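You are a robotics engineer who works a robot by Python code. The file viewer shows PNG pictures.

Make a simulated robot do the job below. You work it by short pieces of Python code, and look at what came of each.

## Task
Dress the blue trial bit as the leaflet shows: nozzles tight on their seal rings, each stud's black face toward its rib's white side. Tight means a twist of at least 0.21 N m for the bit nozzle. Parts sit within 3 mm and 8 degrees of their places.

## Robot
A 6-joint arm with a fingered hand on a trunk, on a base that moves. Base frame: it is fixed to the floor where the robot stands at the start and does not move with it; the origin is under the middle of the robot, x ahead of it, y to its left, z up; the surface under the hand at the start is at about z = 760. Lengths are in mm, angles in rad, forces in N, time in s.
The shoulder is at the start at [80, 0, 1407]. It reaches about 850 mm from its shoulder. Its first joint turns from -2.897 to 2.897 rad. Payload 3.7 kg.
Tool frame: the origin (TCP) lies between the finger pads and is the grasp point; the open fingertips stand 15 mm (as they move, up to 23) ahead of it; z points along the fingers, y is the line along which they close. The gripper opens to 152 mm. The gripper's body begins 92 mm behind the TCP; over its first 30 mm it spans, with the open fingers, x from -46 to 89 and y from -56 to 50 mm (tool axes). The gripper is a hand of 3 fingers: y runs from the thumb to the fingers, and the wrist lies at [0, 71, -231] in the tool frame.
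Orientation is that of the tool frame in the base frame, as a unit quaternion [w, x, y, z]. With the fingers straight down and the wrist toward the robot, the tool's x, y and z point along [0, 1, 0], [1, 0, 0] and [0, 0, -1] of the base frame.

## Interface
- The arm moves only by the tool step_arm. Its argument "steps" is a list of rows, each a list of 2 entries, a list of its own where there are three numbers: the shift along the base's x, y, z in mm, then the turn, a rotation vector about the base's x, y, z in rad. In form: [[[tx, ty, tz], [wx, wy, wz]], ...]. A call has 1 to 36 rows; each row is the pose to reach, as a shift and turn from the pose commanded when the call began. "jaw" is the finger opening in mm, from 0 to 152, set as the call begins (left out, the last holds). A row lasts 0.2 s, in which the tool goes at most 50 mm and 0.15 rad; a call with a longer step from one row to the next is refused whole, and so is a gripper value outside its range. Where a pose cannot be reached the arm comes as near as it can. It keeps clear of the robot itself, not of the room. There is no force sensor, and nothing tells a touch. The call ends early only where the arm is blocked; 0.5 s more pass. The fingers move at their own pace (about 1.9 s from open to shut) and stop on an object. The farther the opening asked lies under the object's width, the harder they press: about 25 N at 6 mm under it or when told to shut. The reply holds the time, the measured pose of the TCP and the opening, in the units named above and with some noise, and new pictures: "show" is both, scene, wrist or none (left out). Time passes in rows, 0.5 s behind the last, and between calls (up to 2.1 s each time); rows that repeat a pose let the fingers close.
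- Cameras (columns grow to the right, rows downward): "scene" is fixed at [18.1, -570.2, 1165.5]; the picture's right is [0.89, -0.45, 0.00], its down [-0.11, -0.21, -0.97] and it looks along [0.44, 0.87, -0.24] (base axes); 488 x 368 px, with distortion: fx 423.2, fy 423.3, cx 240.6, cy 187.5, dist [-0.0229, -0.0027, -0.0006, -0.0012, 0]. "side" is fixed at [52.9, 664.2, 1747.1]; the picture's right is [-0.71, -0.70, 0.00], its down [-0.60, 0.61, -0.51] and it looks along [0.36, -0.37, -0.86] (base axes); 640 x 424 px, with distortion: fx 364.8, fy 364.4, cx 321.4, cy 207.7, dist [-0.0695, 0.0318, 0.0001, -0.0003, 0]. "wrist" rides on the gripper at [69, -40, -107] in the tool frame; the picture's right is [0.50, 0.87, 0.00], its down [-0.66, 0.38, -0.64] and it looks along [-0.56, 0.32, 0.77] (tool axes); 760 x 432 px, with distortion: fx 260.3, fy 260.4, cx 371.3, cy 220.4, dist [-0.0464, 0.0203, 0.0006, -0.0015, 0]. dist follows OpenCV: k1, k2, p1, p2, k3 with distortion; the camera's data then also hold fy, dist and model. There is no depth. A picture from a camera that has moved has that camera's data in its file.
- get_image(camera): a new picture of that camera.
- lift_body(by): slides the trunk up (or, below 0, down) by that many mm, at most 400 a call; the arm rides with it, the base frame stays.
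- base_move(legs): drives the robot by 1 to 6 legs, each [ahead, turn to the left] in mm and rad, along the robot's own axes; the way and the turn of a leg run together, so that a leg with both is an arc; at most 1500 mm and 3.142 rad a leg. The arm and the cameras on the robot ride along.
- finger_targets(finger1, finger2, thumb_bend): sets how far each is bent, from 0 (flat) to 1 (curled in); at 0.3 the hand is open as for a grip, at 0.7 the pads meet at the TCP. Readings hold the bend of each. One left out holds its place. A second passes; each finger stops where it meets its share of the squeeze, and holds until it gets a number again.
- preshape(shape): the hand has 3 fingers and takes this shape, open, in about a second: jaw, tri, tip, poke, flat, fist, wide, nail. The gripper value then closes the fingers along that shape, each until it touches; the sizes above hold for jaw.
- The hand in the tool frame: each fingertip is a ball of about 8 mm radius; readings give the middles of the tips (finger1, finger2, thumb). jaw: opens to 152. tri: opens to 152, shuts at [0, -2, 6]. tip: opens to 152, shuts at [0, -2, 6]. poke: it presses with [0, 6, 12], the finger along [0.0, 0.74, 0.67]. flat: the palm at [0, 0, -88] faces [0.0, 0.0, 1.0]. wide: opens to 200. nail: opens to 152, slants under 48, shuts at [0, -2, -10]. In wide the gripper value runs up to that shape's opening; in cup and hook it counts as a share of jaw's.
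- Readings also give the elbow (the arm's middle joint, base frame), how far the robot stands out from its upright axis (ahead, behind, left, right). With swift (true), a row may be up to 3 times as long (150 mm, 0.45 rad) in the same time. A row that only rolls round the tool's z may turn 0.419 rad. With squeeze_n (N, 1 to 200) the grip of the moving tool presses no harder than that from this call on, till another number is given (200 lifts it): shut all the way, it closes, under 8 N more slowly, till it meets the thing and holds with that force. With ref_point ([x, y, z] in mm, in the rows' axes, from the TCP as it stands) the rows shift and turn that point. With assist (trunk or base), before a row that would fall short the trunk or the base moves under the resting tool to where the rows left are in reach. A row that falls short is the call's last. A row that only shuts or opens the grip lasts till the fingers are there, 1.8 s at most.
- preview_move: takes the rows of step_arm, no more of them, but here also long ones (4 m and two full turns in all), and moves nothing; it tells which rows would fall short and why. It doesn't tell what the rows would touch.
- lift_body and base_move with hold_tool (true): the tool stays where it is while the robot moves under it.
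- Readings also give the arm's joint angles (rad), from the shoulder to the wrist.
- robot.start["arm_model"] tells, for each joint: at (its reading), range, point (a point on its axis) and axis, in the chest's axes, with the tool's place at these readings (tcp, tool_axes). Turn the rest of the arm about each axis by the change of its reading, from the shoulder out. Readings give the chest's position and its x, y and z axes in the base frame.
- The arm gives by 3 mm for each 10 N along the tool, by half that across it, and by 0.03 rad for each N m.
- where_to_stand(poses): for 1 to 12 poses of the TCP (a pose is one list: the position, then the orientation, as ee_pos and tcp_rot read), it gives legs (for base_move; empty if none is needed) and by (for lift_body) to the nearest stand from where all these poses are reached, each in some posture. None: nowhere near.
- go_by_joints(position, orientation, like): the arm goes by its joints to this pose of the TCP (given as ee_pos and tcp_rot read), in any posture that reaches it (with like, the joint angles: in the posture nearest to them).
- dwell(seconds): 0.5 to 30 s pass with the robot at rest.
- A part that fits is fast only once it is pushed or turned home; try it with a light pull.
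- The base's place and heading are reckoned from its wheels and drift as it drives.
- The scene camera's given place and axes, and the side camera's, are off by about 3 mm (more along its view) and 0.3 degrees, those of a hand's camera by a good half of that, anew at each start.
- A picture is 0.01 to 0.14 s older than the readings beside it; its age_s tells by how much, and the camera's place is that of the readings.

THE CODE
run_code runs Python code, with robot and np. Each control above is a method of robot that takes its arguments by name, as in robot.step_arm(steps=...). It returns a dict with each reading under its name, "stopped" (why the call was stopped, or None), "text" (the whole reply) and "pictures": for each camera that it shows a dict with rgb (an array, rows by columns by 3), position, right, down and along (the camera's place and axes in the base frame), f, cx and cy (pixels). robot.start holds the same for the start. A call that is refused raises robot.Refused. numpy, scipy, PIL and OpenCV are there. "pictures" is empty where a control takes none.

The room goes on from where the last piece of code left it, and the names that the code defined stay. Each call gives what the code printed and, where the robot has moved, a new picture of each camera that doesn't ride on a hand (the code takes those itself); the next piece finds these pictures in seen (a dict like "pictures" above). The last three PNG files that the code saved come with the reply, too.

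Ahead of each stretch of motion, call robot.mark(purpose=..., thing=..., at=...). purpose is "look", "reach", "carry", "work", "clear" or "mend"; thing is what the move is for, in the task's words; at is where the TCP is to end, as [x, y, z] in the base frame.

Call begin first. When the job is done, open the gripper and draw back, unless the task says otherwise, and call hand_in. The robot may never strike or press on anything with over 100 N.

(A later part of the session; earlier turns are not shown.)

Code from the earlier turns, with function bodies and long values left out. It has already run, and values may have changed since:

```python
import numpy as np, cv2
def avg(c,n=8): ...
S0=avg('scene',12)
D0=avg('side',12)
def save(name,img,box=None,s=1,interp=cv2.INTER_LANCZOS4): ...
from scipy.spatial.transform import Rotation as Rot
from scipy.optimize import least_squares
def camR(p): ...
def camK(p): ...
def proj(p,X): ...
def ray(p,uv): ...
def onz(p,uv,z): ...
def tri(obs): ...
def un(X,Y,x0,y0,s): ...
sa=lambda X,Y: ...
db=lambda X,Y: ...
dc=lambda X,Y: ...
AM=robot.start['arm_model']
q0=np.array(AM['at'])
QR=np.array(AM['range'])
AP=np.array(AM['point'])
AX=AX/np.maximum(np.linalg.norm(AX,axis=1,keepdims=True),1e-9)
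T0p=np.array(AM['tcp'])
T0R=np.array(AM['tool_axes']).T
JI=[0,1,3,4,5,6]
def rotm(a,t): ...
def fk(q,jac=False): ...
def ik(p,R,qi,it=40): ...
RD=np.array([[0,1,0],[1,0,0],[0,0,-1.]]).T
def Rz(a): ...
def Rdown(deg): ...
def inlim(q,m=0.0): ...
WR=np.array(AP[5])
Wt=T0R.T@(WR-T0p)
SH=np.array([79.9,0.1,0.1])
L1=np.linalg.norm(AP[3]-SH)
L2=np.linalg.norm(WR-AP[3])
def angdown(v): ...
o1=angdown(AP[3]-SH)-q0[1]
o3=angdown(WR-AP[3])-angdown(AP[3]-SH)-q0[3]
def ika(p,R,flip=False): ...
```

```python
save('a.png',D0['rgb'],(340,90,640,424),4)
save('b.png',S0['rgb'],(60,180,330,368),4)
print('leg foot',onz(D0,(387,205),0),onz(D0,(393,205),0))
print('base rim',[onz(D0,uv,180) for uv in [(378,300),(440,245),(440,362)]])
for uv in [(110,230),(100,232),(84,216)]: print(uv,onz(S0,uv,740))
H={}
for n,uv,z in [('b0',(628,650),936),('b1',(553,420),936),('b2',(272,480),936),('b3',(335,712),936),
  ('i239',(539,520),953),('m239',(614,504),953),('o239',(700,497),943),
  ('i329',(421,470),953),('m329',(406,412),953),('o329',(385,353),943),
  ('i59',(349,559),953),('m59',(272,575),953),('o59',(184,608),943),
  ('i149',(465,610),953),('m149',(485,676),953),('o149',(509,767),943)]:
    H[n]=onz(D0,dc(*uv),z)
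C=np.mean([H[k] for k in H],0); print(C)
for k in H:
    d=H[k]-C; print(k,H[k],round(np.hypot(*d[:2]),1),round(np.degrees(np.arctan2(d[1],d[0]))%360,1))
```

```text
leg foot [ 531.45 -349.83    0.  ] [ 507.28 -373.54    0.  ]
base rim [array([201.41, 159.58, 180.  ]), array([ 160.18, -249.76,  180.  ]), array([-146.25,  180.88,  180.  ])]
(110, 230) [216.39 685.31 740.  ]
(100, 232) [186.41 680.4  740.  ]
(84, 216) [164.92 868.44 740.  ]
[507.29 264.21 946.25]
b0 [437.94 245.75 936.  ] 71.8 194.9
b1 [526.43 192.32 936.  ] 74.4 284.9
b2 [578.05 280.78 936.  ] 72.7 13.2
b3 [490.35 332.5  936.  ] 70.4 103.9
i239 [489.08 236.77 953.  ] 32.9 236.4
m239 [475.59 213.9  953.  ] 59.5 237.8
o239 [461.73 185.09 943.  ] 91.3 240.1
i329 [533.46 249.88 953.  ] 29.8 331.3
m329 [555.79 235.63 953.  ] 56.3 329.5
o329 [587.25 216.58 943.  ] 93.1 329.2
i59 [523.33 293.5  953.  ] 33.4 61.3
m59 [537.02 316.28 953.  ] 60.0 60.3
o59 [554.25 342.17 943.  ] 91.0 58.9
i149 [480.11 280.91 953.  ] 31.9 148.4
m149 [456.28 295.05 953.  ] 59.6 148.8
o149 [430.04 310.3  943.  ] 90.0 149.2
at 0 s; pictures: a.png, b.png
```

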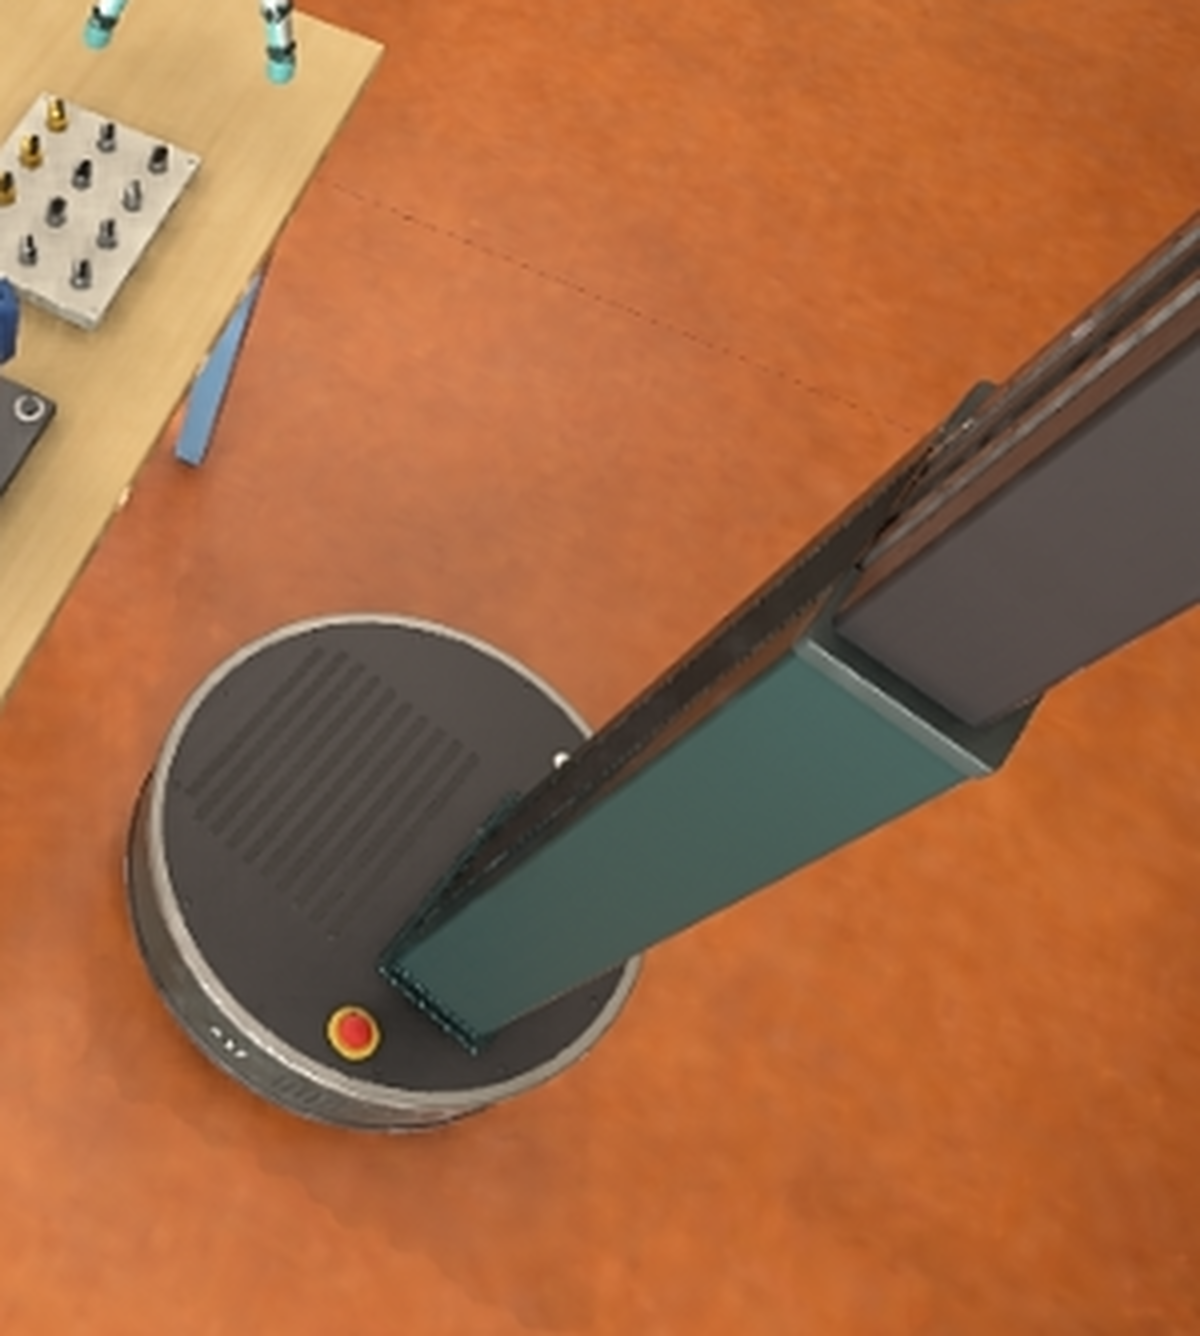

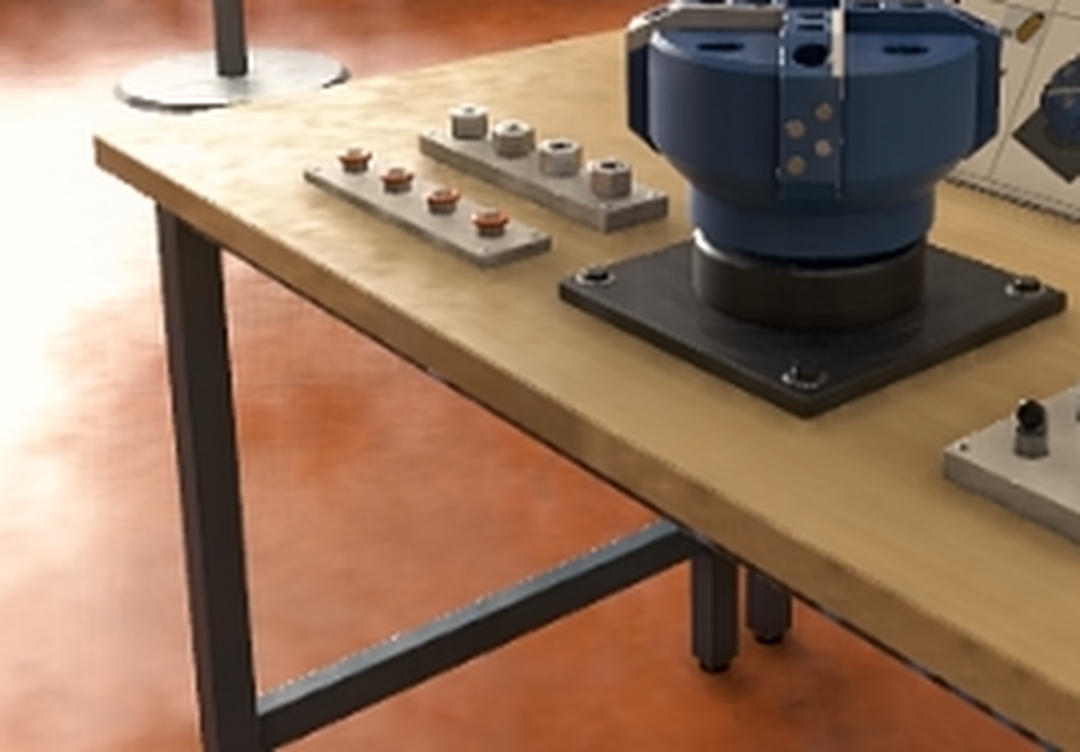

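```python
import time
t=time.time()
rs=[robot.get_image(camera='wrist') for i in range(6)]
print(time.time()-t,rs[0].keys(),rs[0]['text'])
for r in rs: p=r['pictures']['wrist']; print(p['position'],np.round(p['along'],4).tolist(),np.round(p['right'],4).tolist())
p=robot.start['pictures']['wrist']; print(p['position'],p['along'].tolist())
def quatR(q): return Rot.from_quat([q[1],q[2],q[3],q[0]]).as_matrix()
def Rquat(R):
    x,y,z,w=Rot.from_matrix(R).as_quat(); return [float(w),float(x),float(y),float(z)]
R=quatR(robot.start['tcp_rot']); print(R.T@(p['position']-np.array(robot.start['ee_pos'])),np.round(camR(p)@R,4).tolist())
print(robot.preview_move(steps=[[[-200,-100,60],[0,0,0.6]],[[-320,-150,20],[0,0,0.7]]]))
```

```text
2.6098439693450928 dict_keys(['stopped', 'text', 'taken', 'pictures']) taken
[ 499.   -82.2 1029.9] [0.3209, -0.5587, -0.7647] [0.8661, 0.4999, -0.0017]
[ 499.   -82.2 1029.9] [0.3209, -0.5587, -0.7647] [0.8661, 0.4999, -0.0017]
[ 499.   -82.2 1029.9] [0.3209, -0.5587, -0.7647] [0.8661, 0.4999, -0.0017]
[ 499.   -82.2 1029.9] [0.3209, -0.5587, -0.7647] [0.8661, 0.4999, -0.0017]
[ 499.   -82.2 1029.9] [0.3209, -0.5587, -0.7647] [0.8661, 0.4999, -0.0017]
[ 499.   -82.2 1029.9] [0.3209, -0.5587, -0.7647] [0.8661, 0.4999, -0.0017]
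[ 499.   -82.2 1029.9] [0.3209, -0.5587, -0.7647]
[  70.3   -40.5  -107.09] [[0.4999, 0.8661, -0.0007], [-0.6618, 0.3814, -0.6454], [-0.5587, 0.3231, 0.7638]]
{'stopped': None, 'text': 'would fall short: row 1, 2 (row 1: joint 5 at its end (1 is at the shoulder); short by 231.0 mm and 0.611 rad; another posture of the arm reaches the last pose; with assist the robot looks for a place from which the rows are in reach)\nfingertips at the last pose, as now bent (base frame): [[203.0, -219.0, 937.0], [297.0, -331.0, 937.0], [154.0, -356.0, 937.0]]', 'would fall short': 'row 1, 2 (row 1: joint 5 at its end (1 is at the shoulder); short by 231.0 mm and 0.611 rad; another posture of the arm reaches the last pose; with assist the robot looks for a place from which the rows are in reach)', 'fingertips at the last pose, as now bent (base frame)': [[203.0, -219.0, 937.0], [297.0, -331.0, 937.0], [154.0, -356.0, 937.0]], 'pictures': {}}
at 0 s; pictures: scene, side
```

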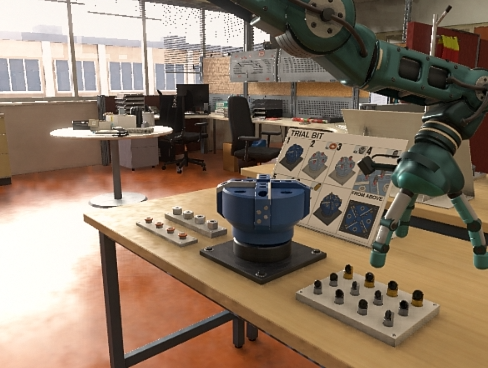

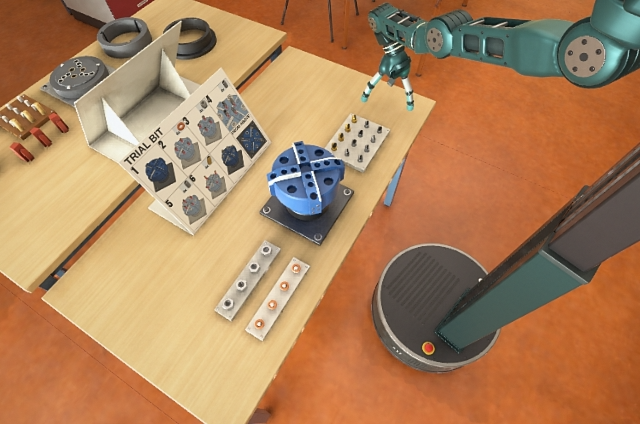

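```python
import pickle
ST=dict(robot.start)
CMD={'p':np.array([538.7,-152.2,922.3]),'R':RD.copy()}
LOG=[]
def upd(r):
    global ST
    ST=r; LOG.append({k:v for k,v in r.items() if k not in('pictures','text')}); return r
def chest():
    M=np.array(ST['chest axes'],float).T; U,_,Vt=np.linalg.svd(M)
    return np.array(ST['chest position'],float),U@Vt
def ikw(p,R,ch=None):
    c,M=ch or chest(); return ika(M.T@(np.array(p)-c),M.T@R)
def fkw(q,ch=None):
    c,M=ch or chest(); p,R=fk(q); return c+M@p,M@R
def meas(): return np.array(ST['ee_pos'],float),quatR(ST['tcp_rot'])
def yawof(R): return np.degrees(np.arctan2(R[1,1],R[0,1]))
def brief():
    p,R=meas()
    print('t',ST['clock'],'p',p,'yaw %.1f'%yawof(R),'z',R[:,2].round(3).tolist(),'d',p-CMD['p'],'w',ST['grip_width'],'q',ST['joint angles'],'stop',ST['stopped'],'chest',ST['chest position'])
def timed(Ps,Rs,v=45,w=0.14,acc=0.34,vloc=None):
    # dense path -> rows of 0.2 s, eased in and out
    Ps=np.array(Ps); n=len(Ps)
    dp=np.linalg.norm(np.diff(Ps,axis=0),axis=1)
    dr=np.array([np.linalg.norm(Rot.from_matrix(Rs[i+1]@Rs[i].T).as_rotvec()) for i in range(n-1)])
    ds=np.maximum(np.maximum(dp/v,dr/w),1e-9)
    sp=np.ones(n)
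    if vloc is not None: sp=np.minimum(sp,np.array(vloc)/v)
    sp[0]=min(sp[0],0.2); sp[-1]=min(sp[-1],0.05)
    for i in range(n-1): sp[i+1]=min(sp[i+1],np.sqrt(sp[i]**2+2*acc*ds[i]))
    for i in range(n-2,-1,-1): sp[i]=min(sp[i],np.sqrt(sp[i+1]**2+2*acc*ds[i]))
    t=np.r_[0,np.cumsum(2*ds/(sp[1:]+sp[:-1]))]
    N=max(1,int(np.ceil(t[-1]))); out=[]
    for k in range(1,N+1):
        f=np.interp(t[-1]*k/N,t,np.arange(n)); i=min(int(f),n-2); f-=i
        out.append((Ps[i]*(1-f)+Ps[i+1]*f,Rot.from_rotvec(f*Rot.from_matrix(Rs[i+1]@Rs[i].T).as_rotvec()).as_matrix()@Rs[i]))
    return out
def rows_of(poses):
    rows=[];prev=np.zeros(3)
    for p,R in poses:
        rv=Rot.from_matrix(R@CMD['R'].T).as_rotvec(); a=np.linalg.norm(rv)
        if a>1e-6:
            alt=rv*(a-2*np.pi)/a
            if np.linalg.norm(alt-prev)<np.linalg.norm(rv-prev): rv=alt
        prev=rv
        rows.append([[float(x) for x in p-CMD['p']],[float(x) for x in rv]])
    return rows
def run(poses,**kw):
    for i in range(0,len(poses),36):
        ch=poses[i:i+36]
        r=upd(robot.step_arm(steps=rows_of(ch),**kw))
        if r['stopped'] or 'fell short' in r['text'] or 'short by' in r['text']:
            print('!!',r['text']); CMD['p'],CMD['R']=meas(); raise RuntimeError('stopped')
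        CMD['p'],CMD['R']=np.array(ch[-1][0]),ch[-1][1].copy()
    return r
def jpath(p1,R1,n=120,ch=None):
    qa=ikw(CMD['p'],CMD['R'],ch); qb=ikw(p1,R1,ch); assert inlim(qb),qb
    Z=[fkw(qa+(qb-qa)*s,ch) for s in np.linspace(0,1,n)]
    return [z[0] for z in Z],[z[1] for z in Z]
# dry plan
ch=(np.array([0.2,-0.3,1476.]),np.eye(3))
sv=CMD['p'].copy(); CMD['p']=sv+[0,0,70]
hd=75; tgt=Rz(np.radians(-hd))@(np.array([366,445,0])-350*np.array([np.cos(np.radians(hd)),np.sin(np.radians(hd)),0])); tgt[2]=990
print(tgt)
Ps,Rs=jpath(tgt,Rdown(120-hd),ch=ch); poses=timed(Ps,Rs)
for p,R in poses: print(p,R[:,2],round(yawof(R)),ikw(p,R,ch))
CMD['p']=sv
```

```text
[ 174.56 -238.35  990.  ]
[ 535.54 -165.25  982.56] [ 0.03  0.02 -1.  ] 2 [ 0.31  0.93  0.    0.44 -0.22 -2.01 -0.38]
[ 523.87 -189.73  966.13] [ 0.08  0.04 -1.  ] 7 [ 0.37  0.83  0.    0.61 -0.27 -1.99 -0.54]
[ 496.62 -219.49  949.4 ] [ 0.14  0.07 -0.99] 13 [ 0.45  0.68  0.    0.84 -0.34 -1.97 -0.75]
[ 459.41 -242.34  939.66] [ 0.17  0.08 -0.98] 19 [ 0.53  0.55  0.    1.07 -0.4  -1.95 -0.96]
[ 417.29 -257.21  936.22] [ 0.17  0.08 -0.98] 25 [ 0.6   0.42  0.    1.27 -0.46 -1.93 -1.14]
[ 373.2  -265.15  937.78] [ 0.17  0.07 -0.98] 30 [ 0.66  0.31  0.    1.46 -0.52 -1.91 -1.31]
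[ 328.75 -267.27  943.38] [ 0.15  0.06 -0.99] 34 [ 0.72  0.2   0.    1.63 -0.57 -1.9  -1.47]
[ 284.88 -264.51  952.38] [ 0.12  0.04 -0.99] 38 [ 0.78  0.1   0.    1.79 -0.61 -1.88 -1.62]
[ 242.19 -257.6   964.33] [ 0.08  0.03 -1.  ] 41 [ 0.83  0.01  0.    1.94 -0.66 -1.87 -1.76]
[ 205.48 -248.43  977.19] [ 0.04  0.01 -1.  ] 43 [ 0.88 -0.07  0.    2.07 -0.69 -1.86 -1.88]
[ 183.2  -241.38  986.23] [ 0.01  0.   -1.  ] 45 [ 0.91 -0.12  0.    2.15 -0.72 -1.85 -1.95]
[ 174.57 -238.35  989.99] [ 0. -0. -1.] 45 [ 0.92 -0.14  0.    2.18 -0.72 -1.85 -1.98]
at 0 s; pictures: none, as the robot has not moved
```

```python
robot.mark(purpose='reach',thing='seal ring',at=[366,445,990])
r=upd(robot.lift_body(by=70)); CMD['p']=CMD['p']+[0,0,70]; brief()
Ps,Rs=jpath(tgt,Rdown(120-hd)); run(timed(Ps,Rs)); brief()
qb=ST['joint angles']; c0,M0=chest(); rel_p=M0.T@(CMD['p']-c0); rel_R=M0.T@CMD['R']
r=upd(robot.base_move(legs=[[0,float(np.radians(hd))],[350,0]])); print(r['text'])
c1,M1=chest(); CMD['p']=c1+M1@rel_p; CMD['R']=M1@rel_R; brief()
SHOTS=[]
def shot(n=3,tag=''):
    p=avg('wrist',n); p['st']={k:v for k,v in ST.items() if k not in('pictures','text')}; p['cmd']=(CMD['p'].copy(),CMD['R'].copy()); p['tag']=tag
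    SHOTS.append(p); print('shot',len(SHOTS)-1,tag); return p
w=shot(); save('a.png',w['rgb'],None,2)
```

```text
t 1.2 p [ 536.6 -151.7  992.4] yaw 0.0 z [-0.003, 0.0, -1.0] d [-2.1  0.5  0.1] w 151.7 q [0.279, 0.983, 0.0, 0.353, -0.197, -2.009, -0.302] stop None chest [-0.2, 0.7, 1477.8]
Traceback (most recent call last):
  File "code9", line 4, in <module>
    Ps,Rs=jpath(tgt,Rdown(120-hd)); run(timed(Ps,Rs)); brief()
          ~~~~~^^^^^^^^^^^^^^^^^^^
  File "code8", line 58, in jpath
    Z=[fkw(qa+(qb-qa)*s,ch) for s in np.linspace(0,1,n)]
               ~~^~~
TypeError: unsupported operand type(s) for -: 'float' and 'NoneType'
at 1 s; pictures: scene, side
```

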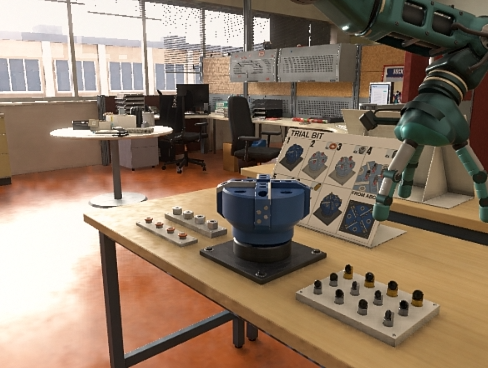

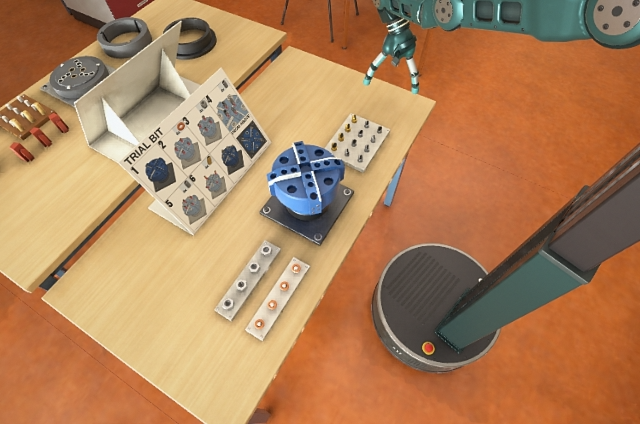

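```python
w=robot.get_image(camera='wrist')['pictures']['wrist']; print(w['position'],w['along'].tolist())
def jpath(p1,R1,n=120,ch=None):
    qa=np.array(ST['joint angles'],float); qb=ikw(p1,R1,ch); assert inlim(qb),qb
    pa,Ra=fkw(qa,ch); ep=CMD['p']-pa; er=Rot.from_matrix(CMD['R']@Ra.T).as_rotvec()
    Ps=[];Rs=[]
    for s in np.linspace(0,1,n):
        p,R=fkw(qa+(qb-qa)*s,ch); Ps.append(p+ep*(1-s)); Rs.append(Rot.from_rotvec(er*(1-s)).as_matrix()@R)
    return Ps,Rs
Ps,Rs=jpath(tgt,Rdown(120-hd)); run(timed(Ps,Rs)); brief()
c0,M0=chest(); rel_p=M0.T@(CMD['p']-c0); rel_R=M0.T@CMD['R']
r=upd(robot.base_move(legs=[[0,float(np.radians(hd))],[350,0]])); print(r['text'])
c1,M1=chest(); CMD['p']=c1+M1@rel_p; CMD['R']=M1@rel_R; brief()
SHOTS=[]
def shot(n=3,tag=''):
    p=avg('wrist',n); p['st']={k:v for k,v in ST.items() if k not in('pictures','text')}; p['cmd']=(CMD['p'].copy(),CMD['R'].copy()); p['tag']=tag
    SHOTS.append(p); print('shot',len(SHOTS)-1,tag); return p
w=shot(); save('a.png',w['rgb'],None,2)
```

```text
[ 497.2  -82.  1099.6] [0.3206, -0.5577, -0.7656]
t 4.0 p [ 175.4 -238.   988.7] yaw 44.6 z [-0.002, 0.001, -1.0] d [ 0.83  0.35 -1.29] w 151.7 q [0.915, -0.136, 0.0, 2.169, -0.724, -1.843, -1.967] stop None chest [-1.2, -0.8, 1476.7]
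clock: 9.3
ee_pos: [366.3, 452.6, 988.5]
tcp_rot: [-0.002, -0.264, 0.965, -0.003]
grip_width: 151.7
shape: jaw
bend: [0.3, 0.3, 0.3]
fingertips: [[72.7, 42.3, 6.1], [-72.8, 41.9, 6.6], [0.6, -84.0, 5.8]]
joint angles: [0.913, -0.136, 0.0, 2.169, -0.724, -1.841, -1.974]
elbow: [100.4, 408.9, 1134.5]
trunk travel left (down, up): [-838.0, 2.0]
robot x, y, heading: [88.7, 339.4, 1.316]
stands out: [290.0, 268.0, 304.0, 312.0]
chest position: [91.5, 343.3, 1477.0]
chest axes: [[0.2522, 0.9677, -0.0038], [-0.9677, 0.2522, 0.0], [0.001, 0.0036, 1.0]]
t 9.3 p [366.3 452.6 988.5] yaw 120.6 z [-0.002, -0.007, -1.0] d [ 1.08  0.89 -1.13] w 151.7 q [0.913, -0.136, 0.0, 2.169, -0.724, -1.841, -1.974] stop None chest [91.5, 343.3, 1477.0]
shot 0
at 9 s; pictures: scene, side, a.png
```

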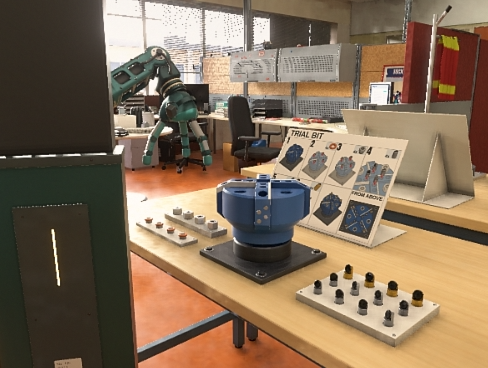

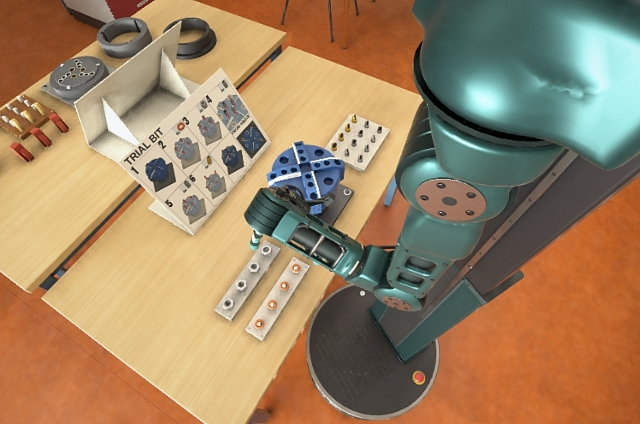

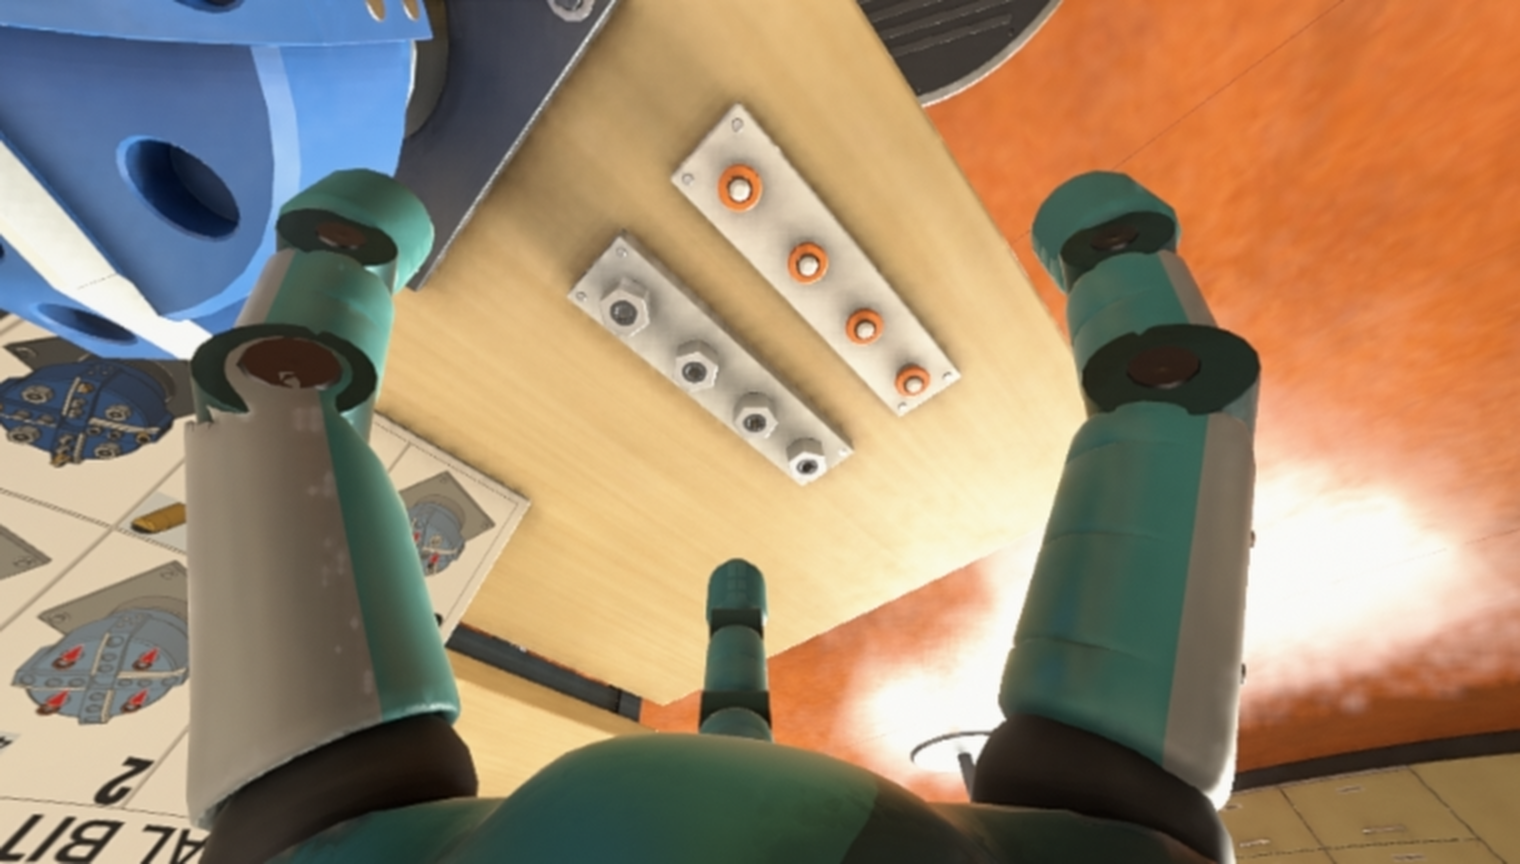

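```python
def rect(p,c,half,s=10,R=None):
    # view of the plane through c (axes R cols 0,1), x to the right, y up
    R=np.eye(3) if R is None else R
    n=int(2*half*s); g=(np.arange(n)+.5)/s-half
    X,Y=np.meshgrid(g,-g); W=np.array(c,float)+X[...,None]*R[:,0]+Y[...,None]*R[:,1]
    uv=proj(p,W).astype(np.float32)
    return cv2.remap(p['rgb'],uv[...,0],uv[...,1],cv2.INTER_CUBIC)
def grid(im,half,s,step=5):
    im=im.copy(); n=im.shape[0]; ov=im.copy()
    for k in range(-int(half//step),int(half//step)+1):
        x=int(round((k*step+half)*s)); col=(0,255,0) if k==0 else (255,255,0)
        cv2.line(ov,(x,0),(x,n),col,1); cv2.line(ov,(0,x),(n,x),col,1)
    return cv2.addWeighted(im,.65,ov,.35,0)
def circfit(xy):
    A=np.c_[2*xy,np.ones(len(xy))]; s=np.linalg.lstsq(A,(xy**2).sum(1),rcond=None)[0]
    x0=[s[0],s[1],np.sqrt(s[2]+s[0]**2+s[1]**2)]
    r=least_squares(lambda v:np.hypot(*(xy-v[:2]).T)-v[2],x0,loss='cauchy',f_scale=0.2)
    return r.x[:2],r.x[2],np.median(np.abs(r.fun))
def edgecirc(p,c,r0,chan,sign=0,dr=3,R=None,angs=None,it=2):
    # circle of strongest radial edges near radius r0 in the plane through c
    R=np.eye(3) if R is None else R; c=np.array(c,float)
    img=chan(p['rgb'].astype(np.float32))
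    A=np.radians(np.arange(0,360,4) if angs is None else np.array(angs))
    for k in range(it):
        rr=np.arange(r0-dr,r0+dr,0.05)
        W=c+(np.cos(A)[:,None]*rr)[...,None]*R[:,0]+(np.sin(A)[:,None]*rr)[...,None]*R[:,1]
        uv=proj(p,W).astype(np.float32); from scipy.ndimage import map_coordinates,gaussian_filter1d
        pr=map_coordinates(img,[uv[...,1],uv[...,0]],order=3,mode='nearest')
        g=gaussian_filter1d(pr,5,axis=1,order=1,mode='nearest'); g=np.abs(g) if sign==0 else g*sign
        j=g.argmax(1); ok=(j>2)&(j<len(rr)-3)&(g.max(1)>0.3*np.median(g.max(1)))
        xy=np.c_[np.cos(A)*rr[j],np.sin(A)*rr[j]][ok]
        cc,r0,e=circfit(xy); c=c+cc[0]*R[:,0]+cc[1]*R[:,1]; dr=min(dr,1.5)
    return c,r0,e
orange=lambda I:I[...,0]-I[...,1]
gray=lambda I:I.mean(2)
w=SHOTS[0]
RING=[]
for uv in [(739,187),(808,262),(865,326),(912,380)]:
    c=onz(w,np.array(uv)/2-.25,780); c,r,e=edgecirc(w,c,13,orange,-1); RING.append(c); print(c,r,e)
for uv in [(623,312),(694,371),(754,421),(807,466)]: print(onz(w,np.array(uv)/2-.25,796))
print(edgecirc(w,onz(w,(92,95),936),13,gray,1))
save('a.png',w['rgb'],(270,40,490,250),6)
save('b.png',w['rgb'][::-1,::-1],(480,0,760,280),4)
```

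```text
[366.46 448.22 780.  ] 12.26695190148501 0.14982529981039683
[351.38 506.65 780.  ] 12.291082793644694 0.1060086305875867
[336.29 565.08 780.  ] 12.515659127032073 0.10895966655575684
[321.38 623.08 780.  ] 12.652040198716467 0.2251436995720777
[463.5  472.57 796.  ]
[448.15 530.73 796.  ]
[433.11 587.85 796.  ]
[418.07 646.9  796.  ]
(array([487.8 , 337.41, 936.  ]), np.float64(12.90434518519152), np.float64(0.05703223728927487))
at 9 s; pictures: a.png, b.png
```

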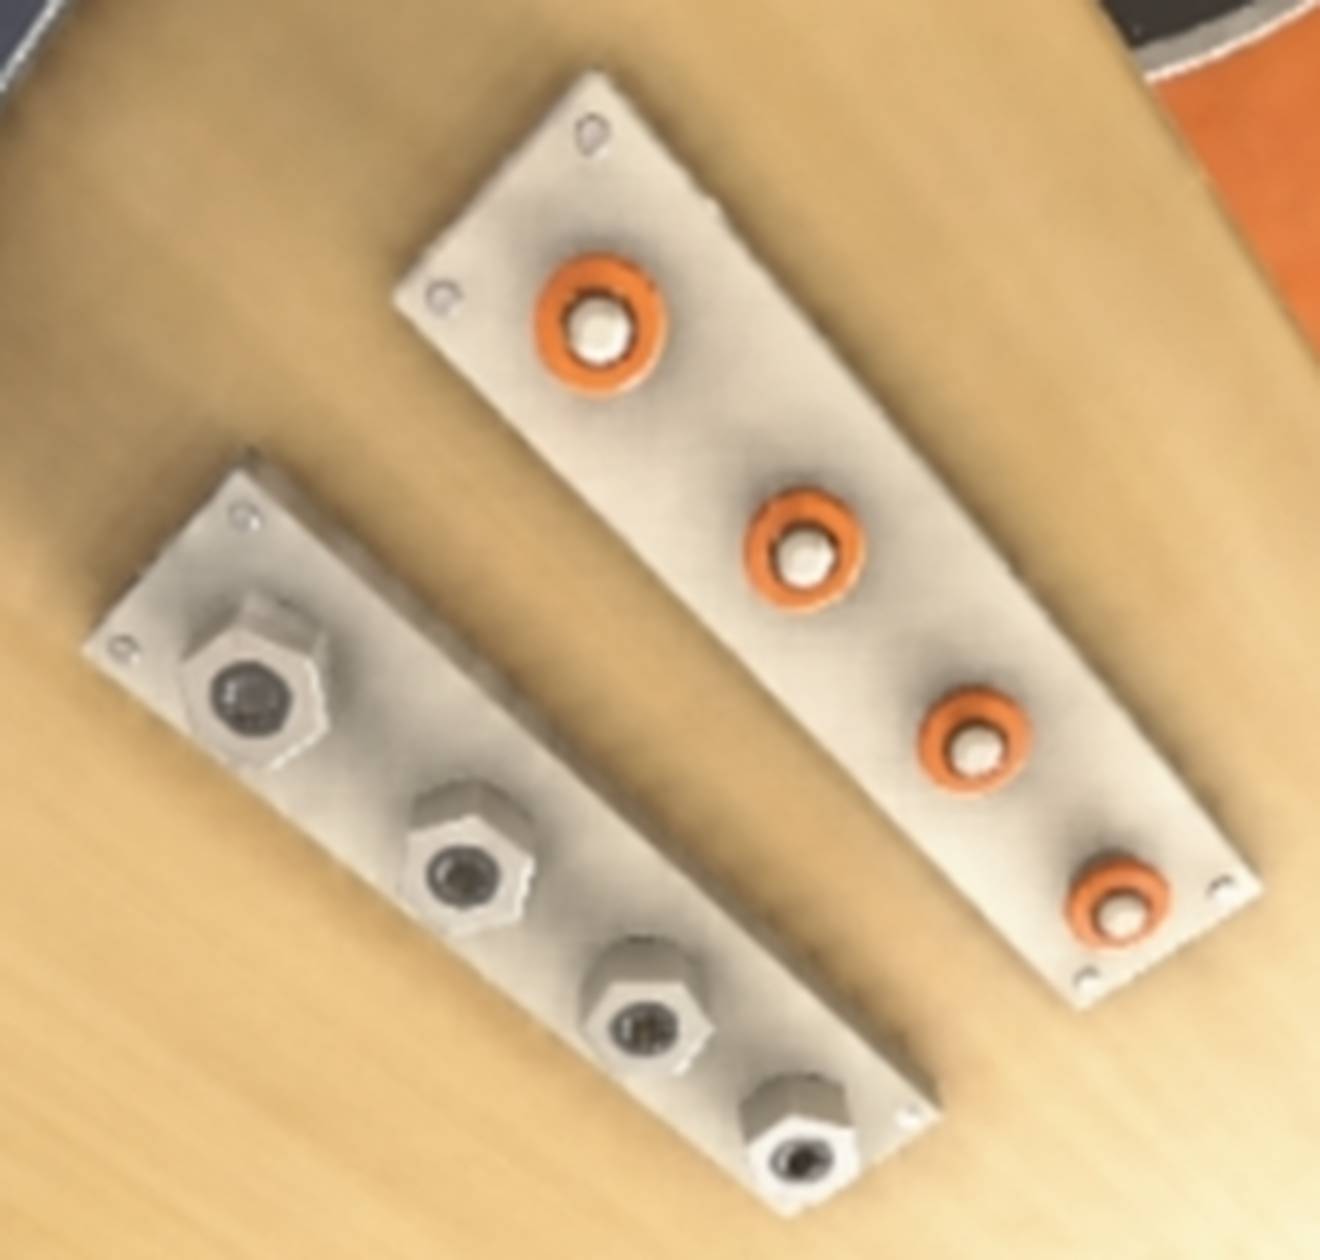

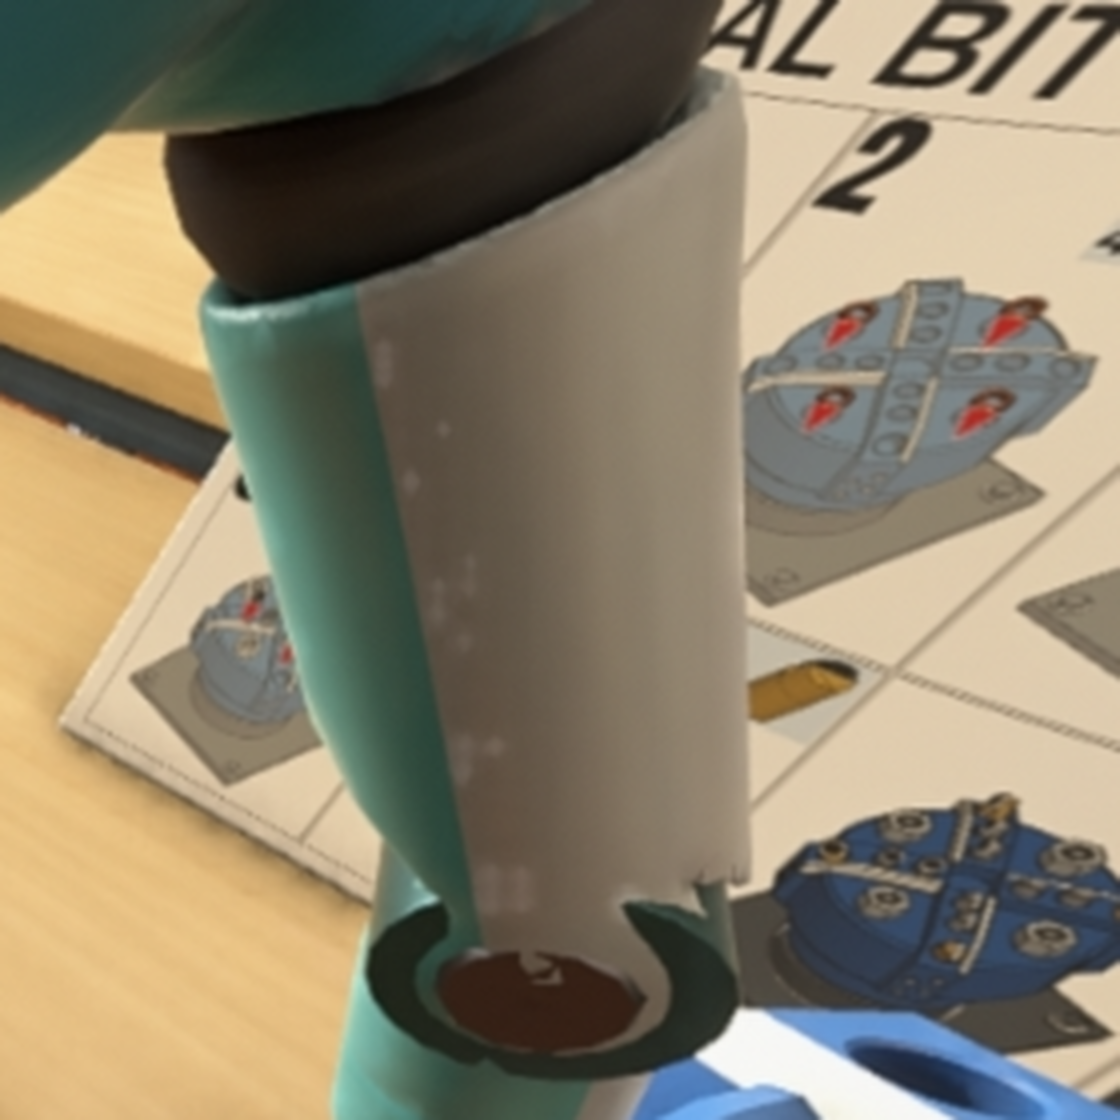

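```python
def RofV(v): return Rot.from_rotvec([v[4],v[5],0]).as_matrix()@Rdown(v[3])
def VofPose(p,R,near=None):
    z=R[:,2]; ax=np.cross([0,0,-1.],z); s=np.linalg.norm(ax); t=ax/s*np.arctan2(s,-z[2]) if s>1e-9 else np.zeros(3)
    y=yawof(Rot.from_rotvec(-t).as_matrix()@R)
    if near is not None: y=near+(y-near+180)%360-180
    return np.r_[p,y,t[:2]]
CMD['yaw']=120.
def cur():
    v=VofPose(CMD['p'],CMD['R'],CMD['yaw']); CMD['yaw']=v[3]; return v
def V(p,yaw,tilt=(0,0)): return np.r_[np.array(p,float),yaw,tilt]
def dense(ws,blend=40):
    ws=[np.array(w,float) for w in ws]; out=[ws[0]]
    L=lambda a,b:max(np.linalg.norm(a[:3]-b[:3]),abs(a[3]-b[3])*1.5,np.linalg.norm(a[4:]-b[4:])*100,1e-6)
    def line(a,b):
        n=max(3,int(L(a,b)/1.0))
        for s in np.linspace(0,1,n+1)[1:]: out.append(a+(b-a)*s)
    for i in range(1,len(ws)-1):
        a,b,c=ws[i-1],ws[i],ws[i+1]; bl=blend[i-1] if np.ndim(blend) else blend
        f1=min(.5 if i>1 else .7,bl/L(a,b)); f2=min(.5 if i<len(ws)-2 else .7,bl/L(b,c))
        A=b+(a-b)*f1; B=b+(c-b)*f2; line(out[-1],A)
        for s in np.linspace(0,1,40)[1:]: out.append((1-s)**2*A+2*s*(1-s)*b+s*s*B)
    line(out[-1],ws[-1]); return np.array(out)
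def plan(ws,blend=40,v=45,w=0.14,slow0=None,slow1=None,check=True,margin=0.015,start=None):
    D=dense([cur() if start is None else start]+list(ws),blend); Ps=D[:,:3]; Rs=[RofV(d) for d in D]
    s=np.r_[0,np.cumsum(np.linalg.norm(np.diff(Ps,axis=0),axis=1))]; vl=np.full(len(D),float(v))
    if slow0: vl[s<slow0[0]]=slow0[1]
    if slow1: vl[s>s[-1]-slow1[0]]=slow1[1]
    poses=timed(Ps,Rs,v,w,vloc=vl)
    if check:
        qp=None
        for p,R in poses:
            q=ikw(p,R)
            assert q is not None and inlim(q,margin),('limit',p,yawof(R),q)
            assert qp is None or np.abs(q-qp).max()<0.9,('jump',p,q,qp)
            qp=q
    return poses,D[-1]
def go(ws,blend=40,v=45,w=0.14,slow0=None,slow1=None,check=True,margin=0.015,hold=0,**kw):
    poses,end=plan(ws,blend,v,w,slow0,slow1,check,margin)
    r=run(poses+[poses[-1]]*hold,**kw); CMD['yaw']=end[3]; brief(); return r
robot.mark(purpose='reach',thing='seal ring',at=[366.5,448.2,786])
go([V([366.5,448.2,825],130)],jaw=42)
w=shot(); print(ST['fingertips'],ST['chest axes'],ST['robot x, y, heading']); save('a.png',w['rgb'],None,2)
```

```text
t 10.9 p [365.3 443.6 826.2] yaw 130.1 z [0.002, 0.007, -1.0] d [-1.2 -4.6  1.2] w 72.8 q [0.948, -0.182, 0.0, 1.58, -0.698, -1.222, -1.712] stop None chest [89.5, 339.1, 1478.1]
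shot 1 
[[34.5, 20.6, 6.6], [-35.1, 20.3, 6.9], [0.6, -49.9, 7.2]] [[0.2522, 0.9677, 0.0005], [-0.9677, 0.2522, -0.0002], [-0.0003, -0.0004, 1.0]] [88.7, 339.3, 1.316]
at 11 s; pictures: scene, side, a.png
```

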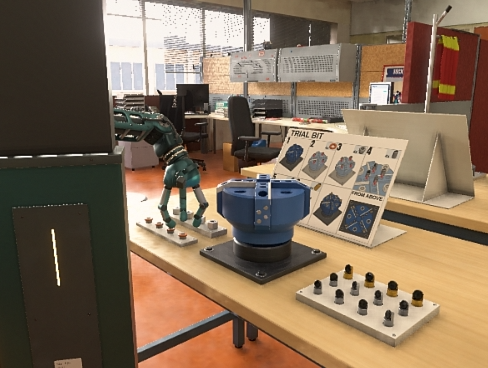

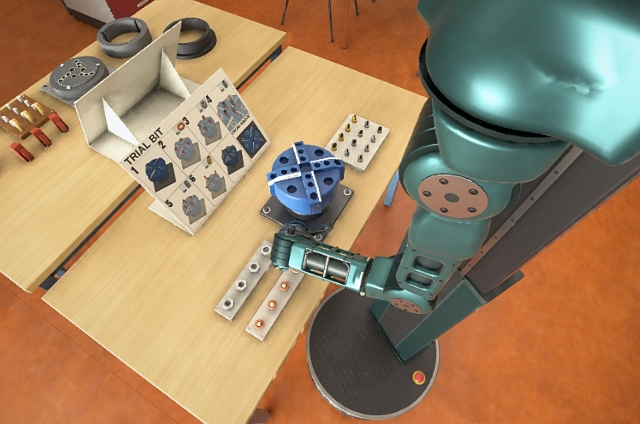

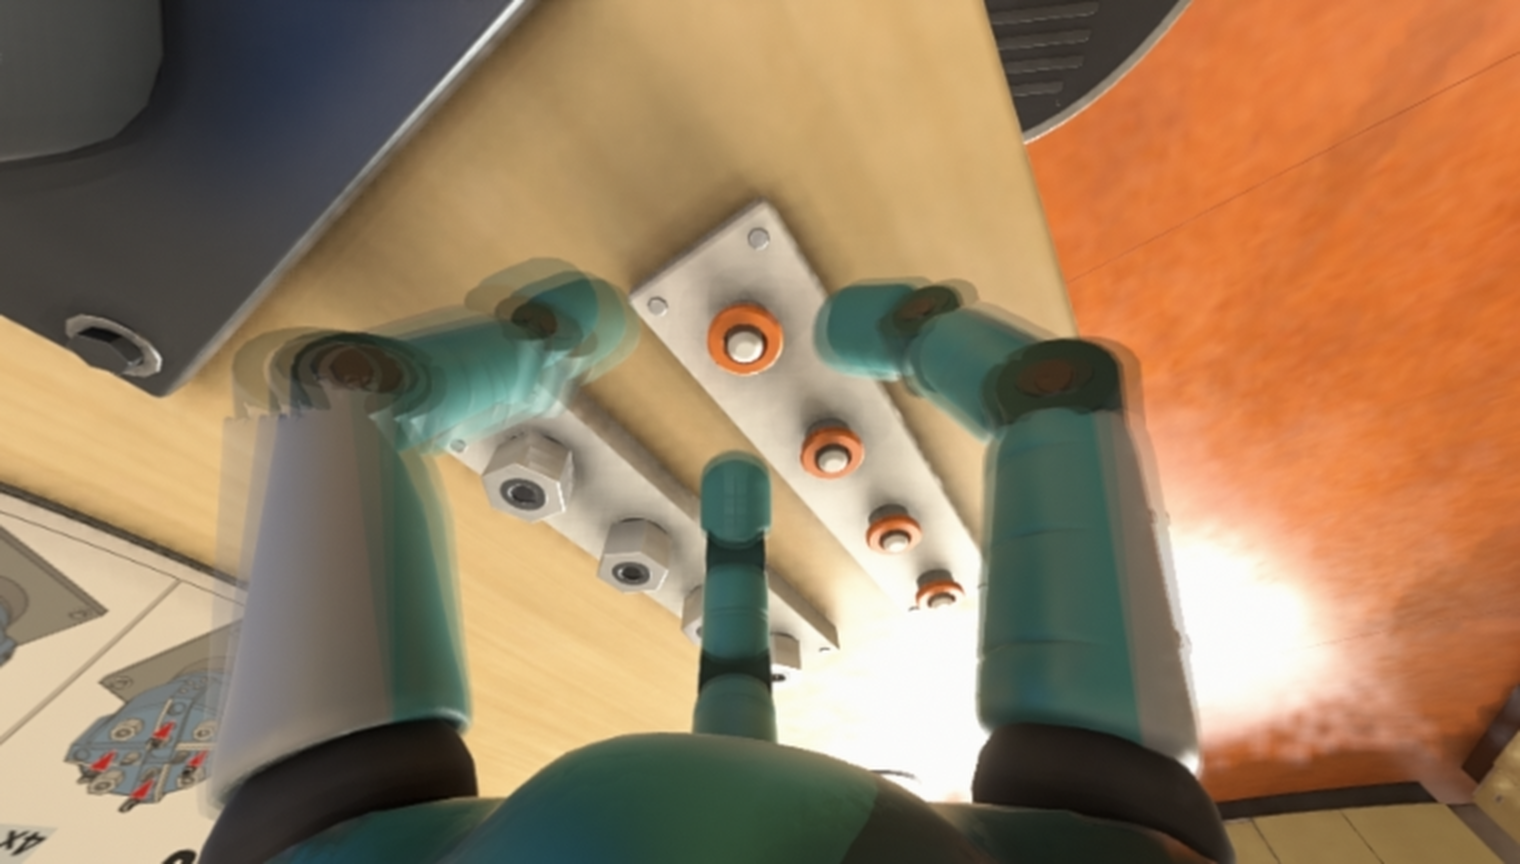

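```python
for i in range(4):
    r=robot.get_image(camera='wrist'); p=r['pictures']['wrist']; print(p['position'],p['along'].tolist(),p['right'].tolist(),p['age_s'])
w=shot(4)
pm,Rm=meas(); print(Rm.T@(w['position']-pm),np.round(camR(w)@Rm,4).tolist())
w0=SHOTS[0]; print(quatR(w0['st']['tcp_rot']).T@(w0['position']-np.array(w0['st']['ee_pos'])),np.round(camR(w0)@quatR(w0['st']['tcp_rot']),4).tolist())
for z in (778,780,782):
  for uv in [(744,339),(832,451),(893,533)]:
    c=onz(w,np.array(uv)/2-.25,z); print(edgecirc(w,c,12.3,orange,-1))
print(fkw(np.array(ST['joint angles'])))
save('a.png',w['rgb'],(220,80,520,330),5)
```

```text
[338.9 369.8 931.6] [0.2217, 0.6095, -0.7611] [-0.9404, 0.3402, -0.0014] 0.02
[338.9 369.8 931.6] [0.2217, 0.6095, -0.7611] [-0.9404, 0.3402, -0.0014] 0.02
[338.9 369.8 931.6] [0.2217, 0.6095, -0.7611] [-0.9404, 0.3402, -0.0014] 0.02
[338.9 369.8 931.6] [0.2217, 0.6095, -0.7611] [-0.9404, 0.3402, -0.0014] 0.02
shot 2 
[  67.14  -38.96 -105.96] [[0.4997, 0.8662, 0.0022], [-0.6626, 0.3839, -0.6431], [-0.5579, 0.3199, 0.7658]]
[  69.87  -39.47 -107.74] [[0.5011, 0.8654, 0.0017], [-0.6618, 0.3845, -0.6435], [-0.5576, 0.3213, 0.7654]]
(array([368.3 , 451.32, 778.  ]), np.float64(12.85855469084439), np.float64(0.22602688282862093))
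(array([353.04, 510.41, 778.  ]), np.float64(13.296027600265736), np.float64(0.4795288661549817))
(array([337.8 , 569.78, 778.  ]), np.float64(13.366873018219353), np.float64(0.35797627879146354))
(array([367.92, 450.26, 780.  ]), np.float64(12.694871926928053), np.float64(0.2227799441872218))
(array([352.86, 508.56, 780.  ]), np.float64(13.106798250795602), np.float64(0.4721891961589213))
(array([337.82, 567.17, 780.  ]), np.float64(13.194735479276789), np.float64(0.36190134125057405))
(array([367.54, 449.2 , 782.  ]), np.float64(12.525910819159222), np.float64(0.22328844795672698))
(array([352.67, 506.74, 782.  ]), np.float64(12.945773837700349), np.float64(0.46133770364836657))
(array([337.86, 564.57, 782.  ]), np.float64(12.988185371394827), np.float64(0.33453592111557384))
(array([365.42, 444.86, 825.97]), array([[-0.77, -0.64,  0.  ],
       [-0.64,  0.77,  0.01],
       [-0.01,  0.  , -1.  ]]))
at 11 s; pictures: a.png
```

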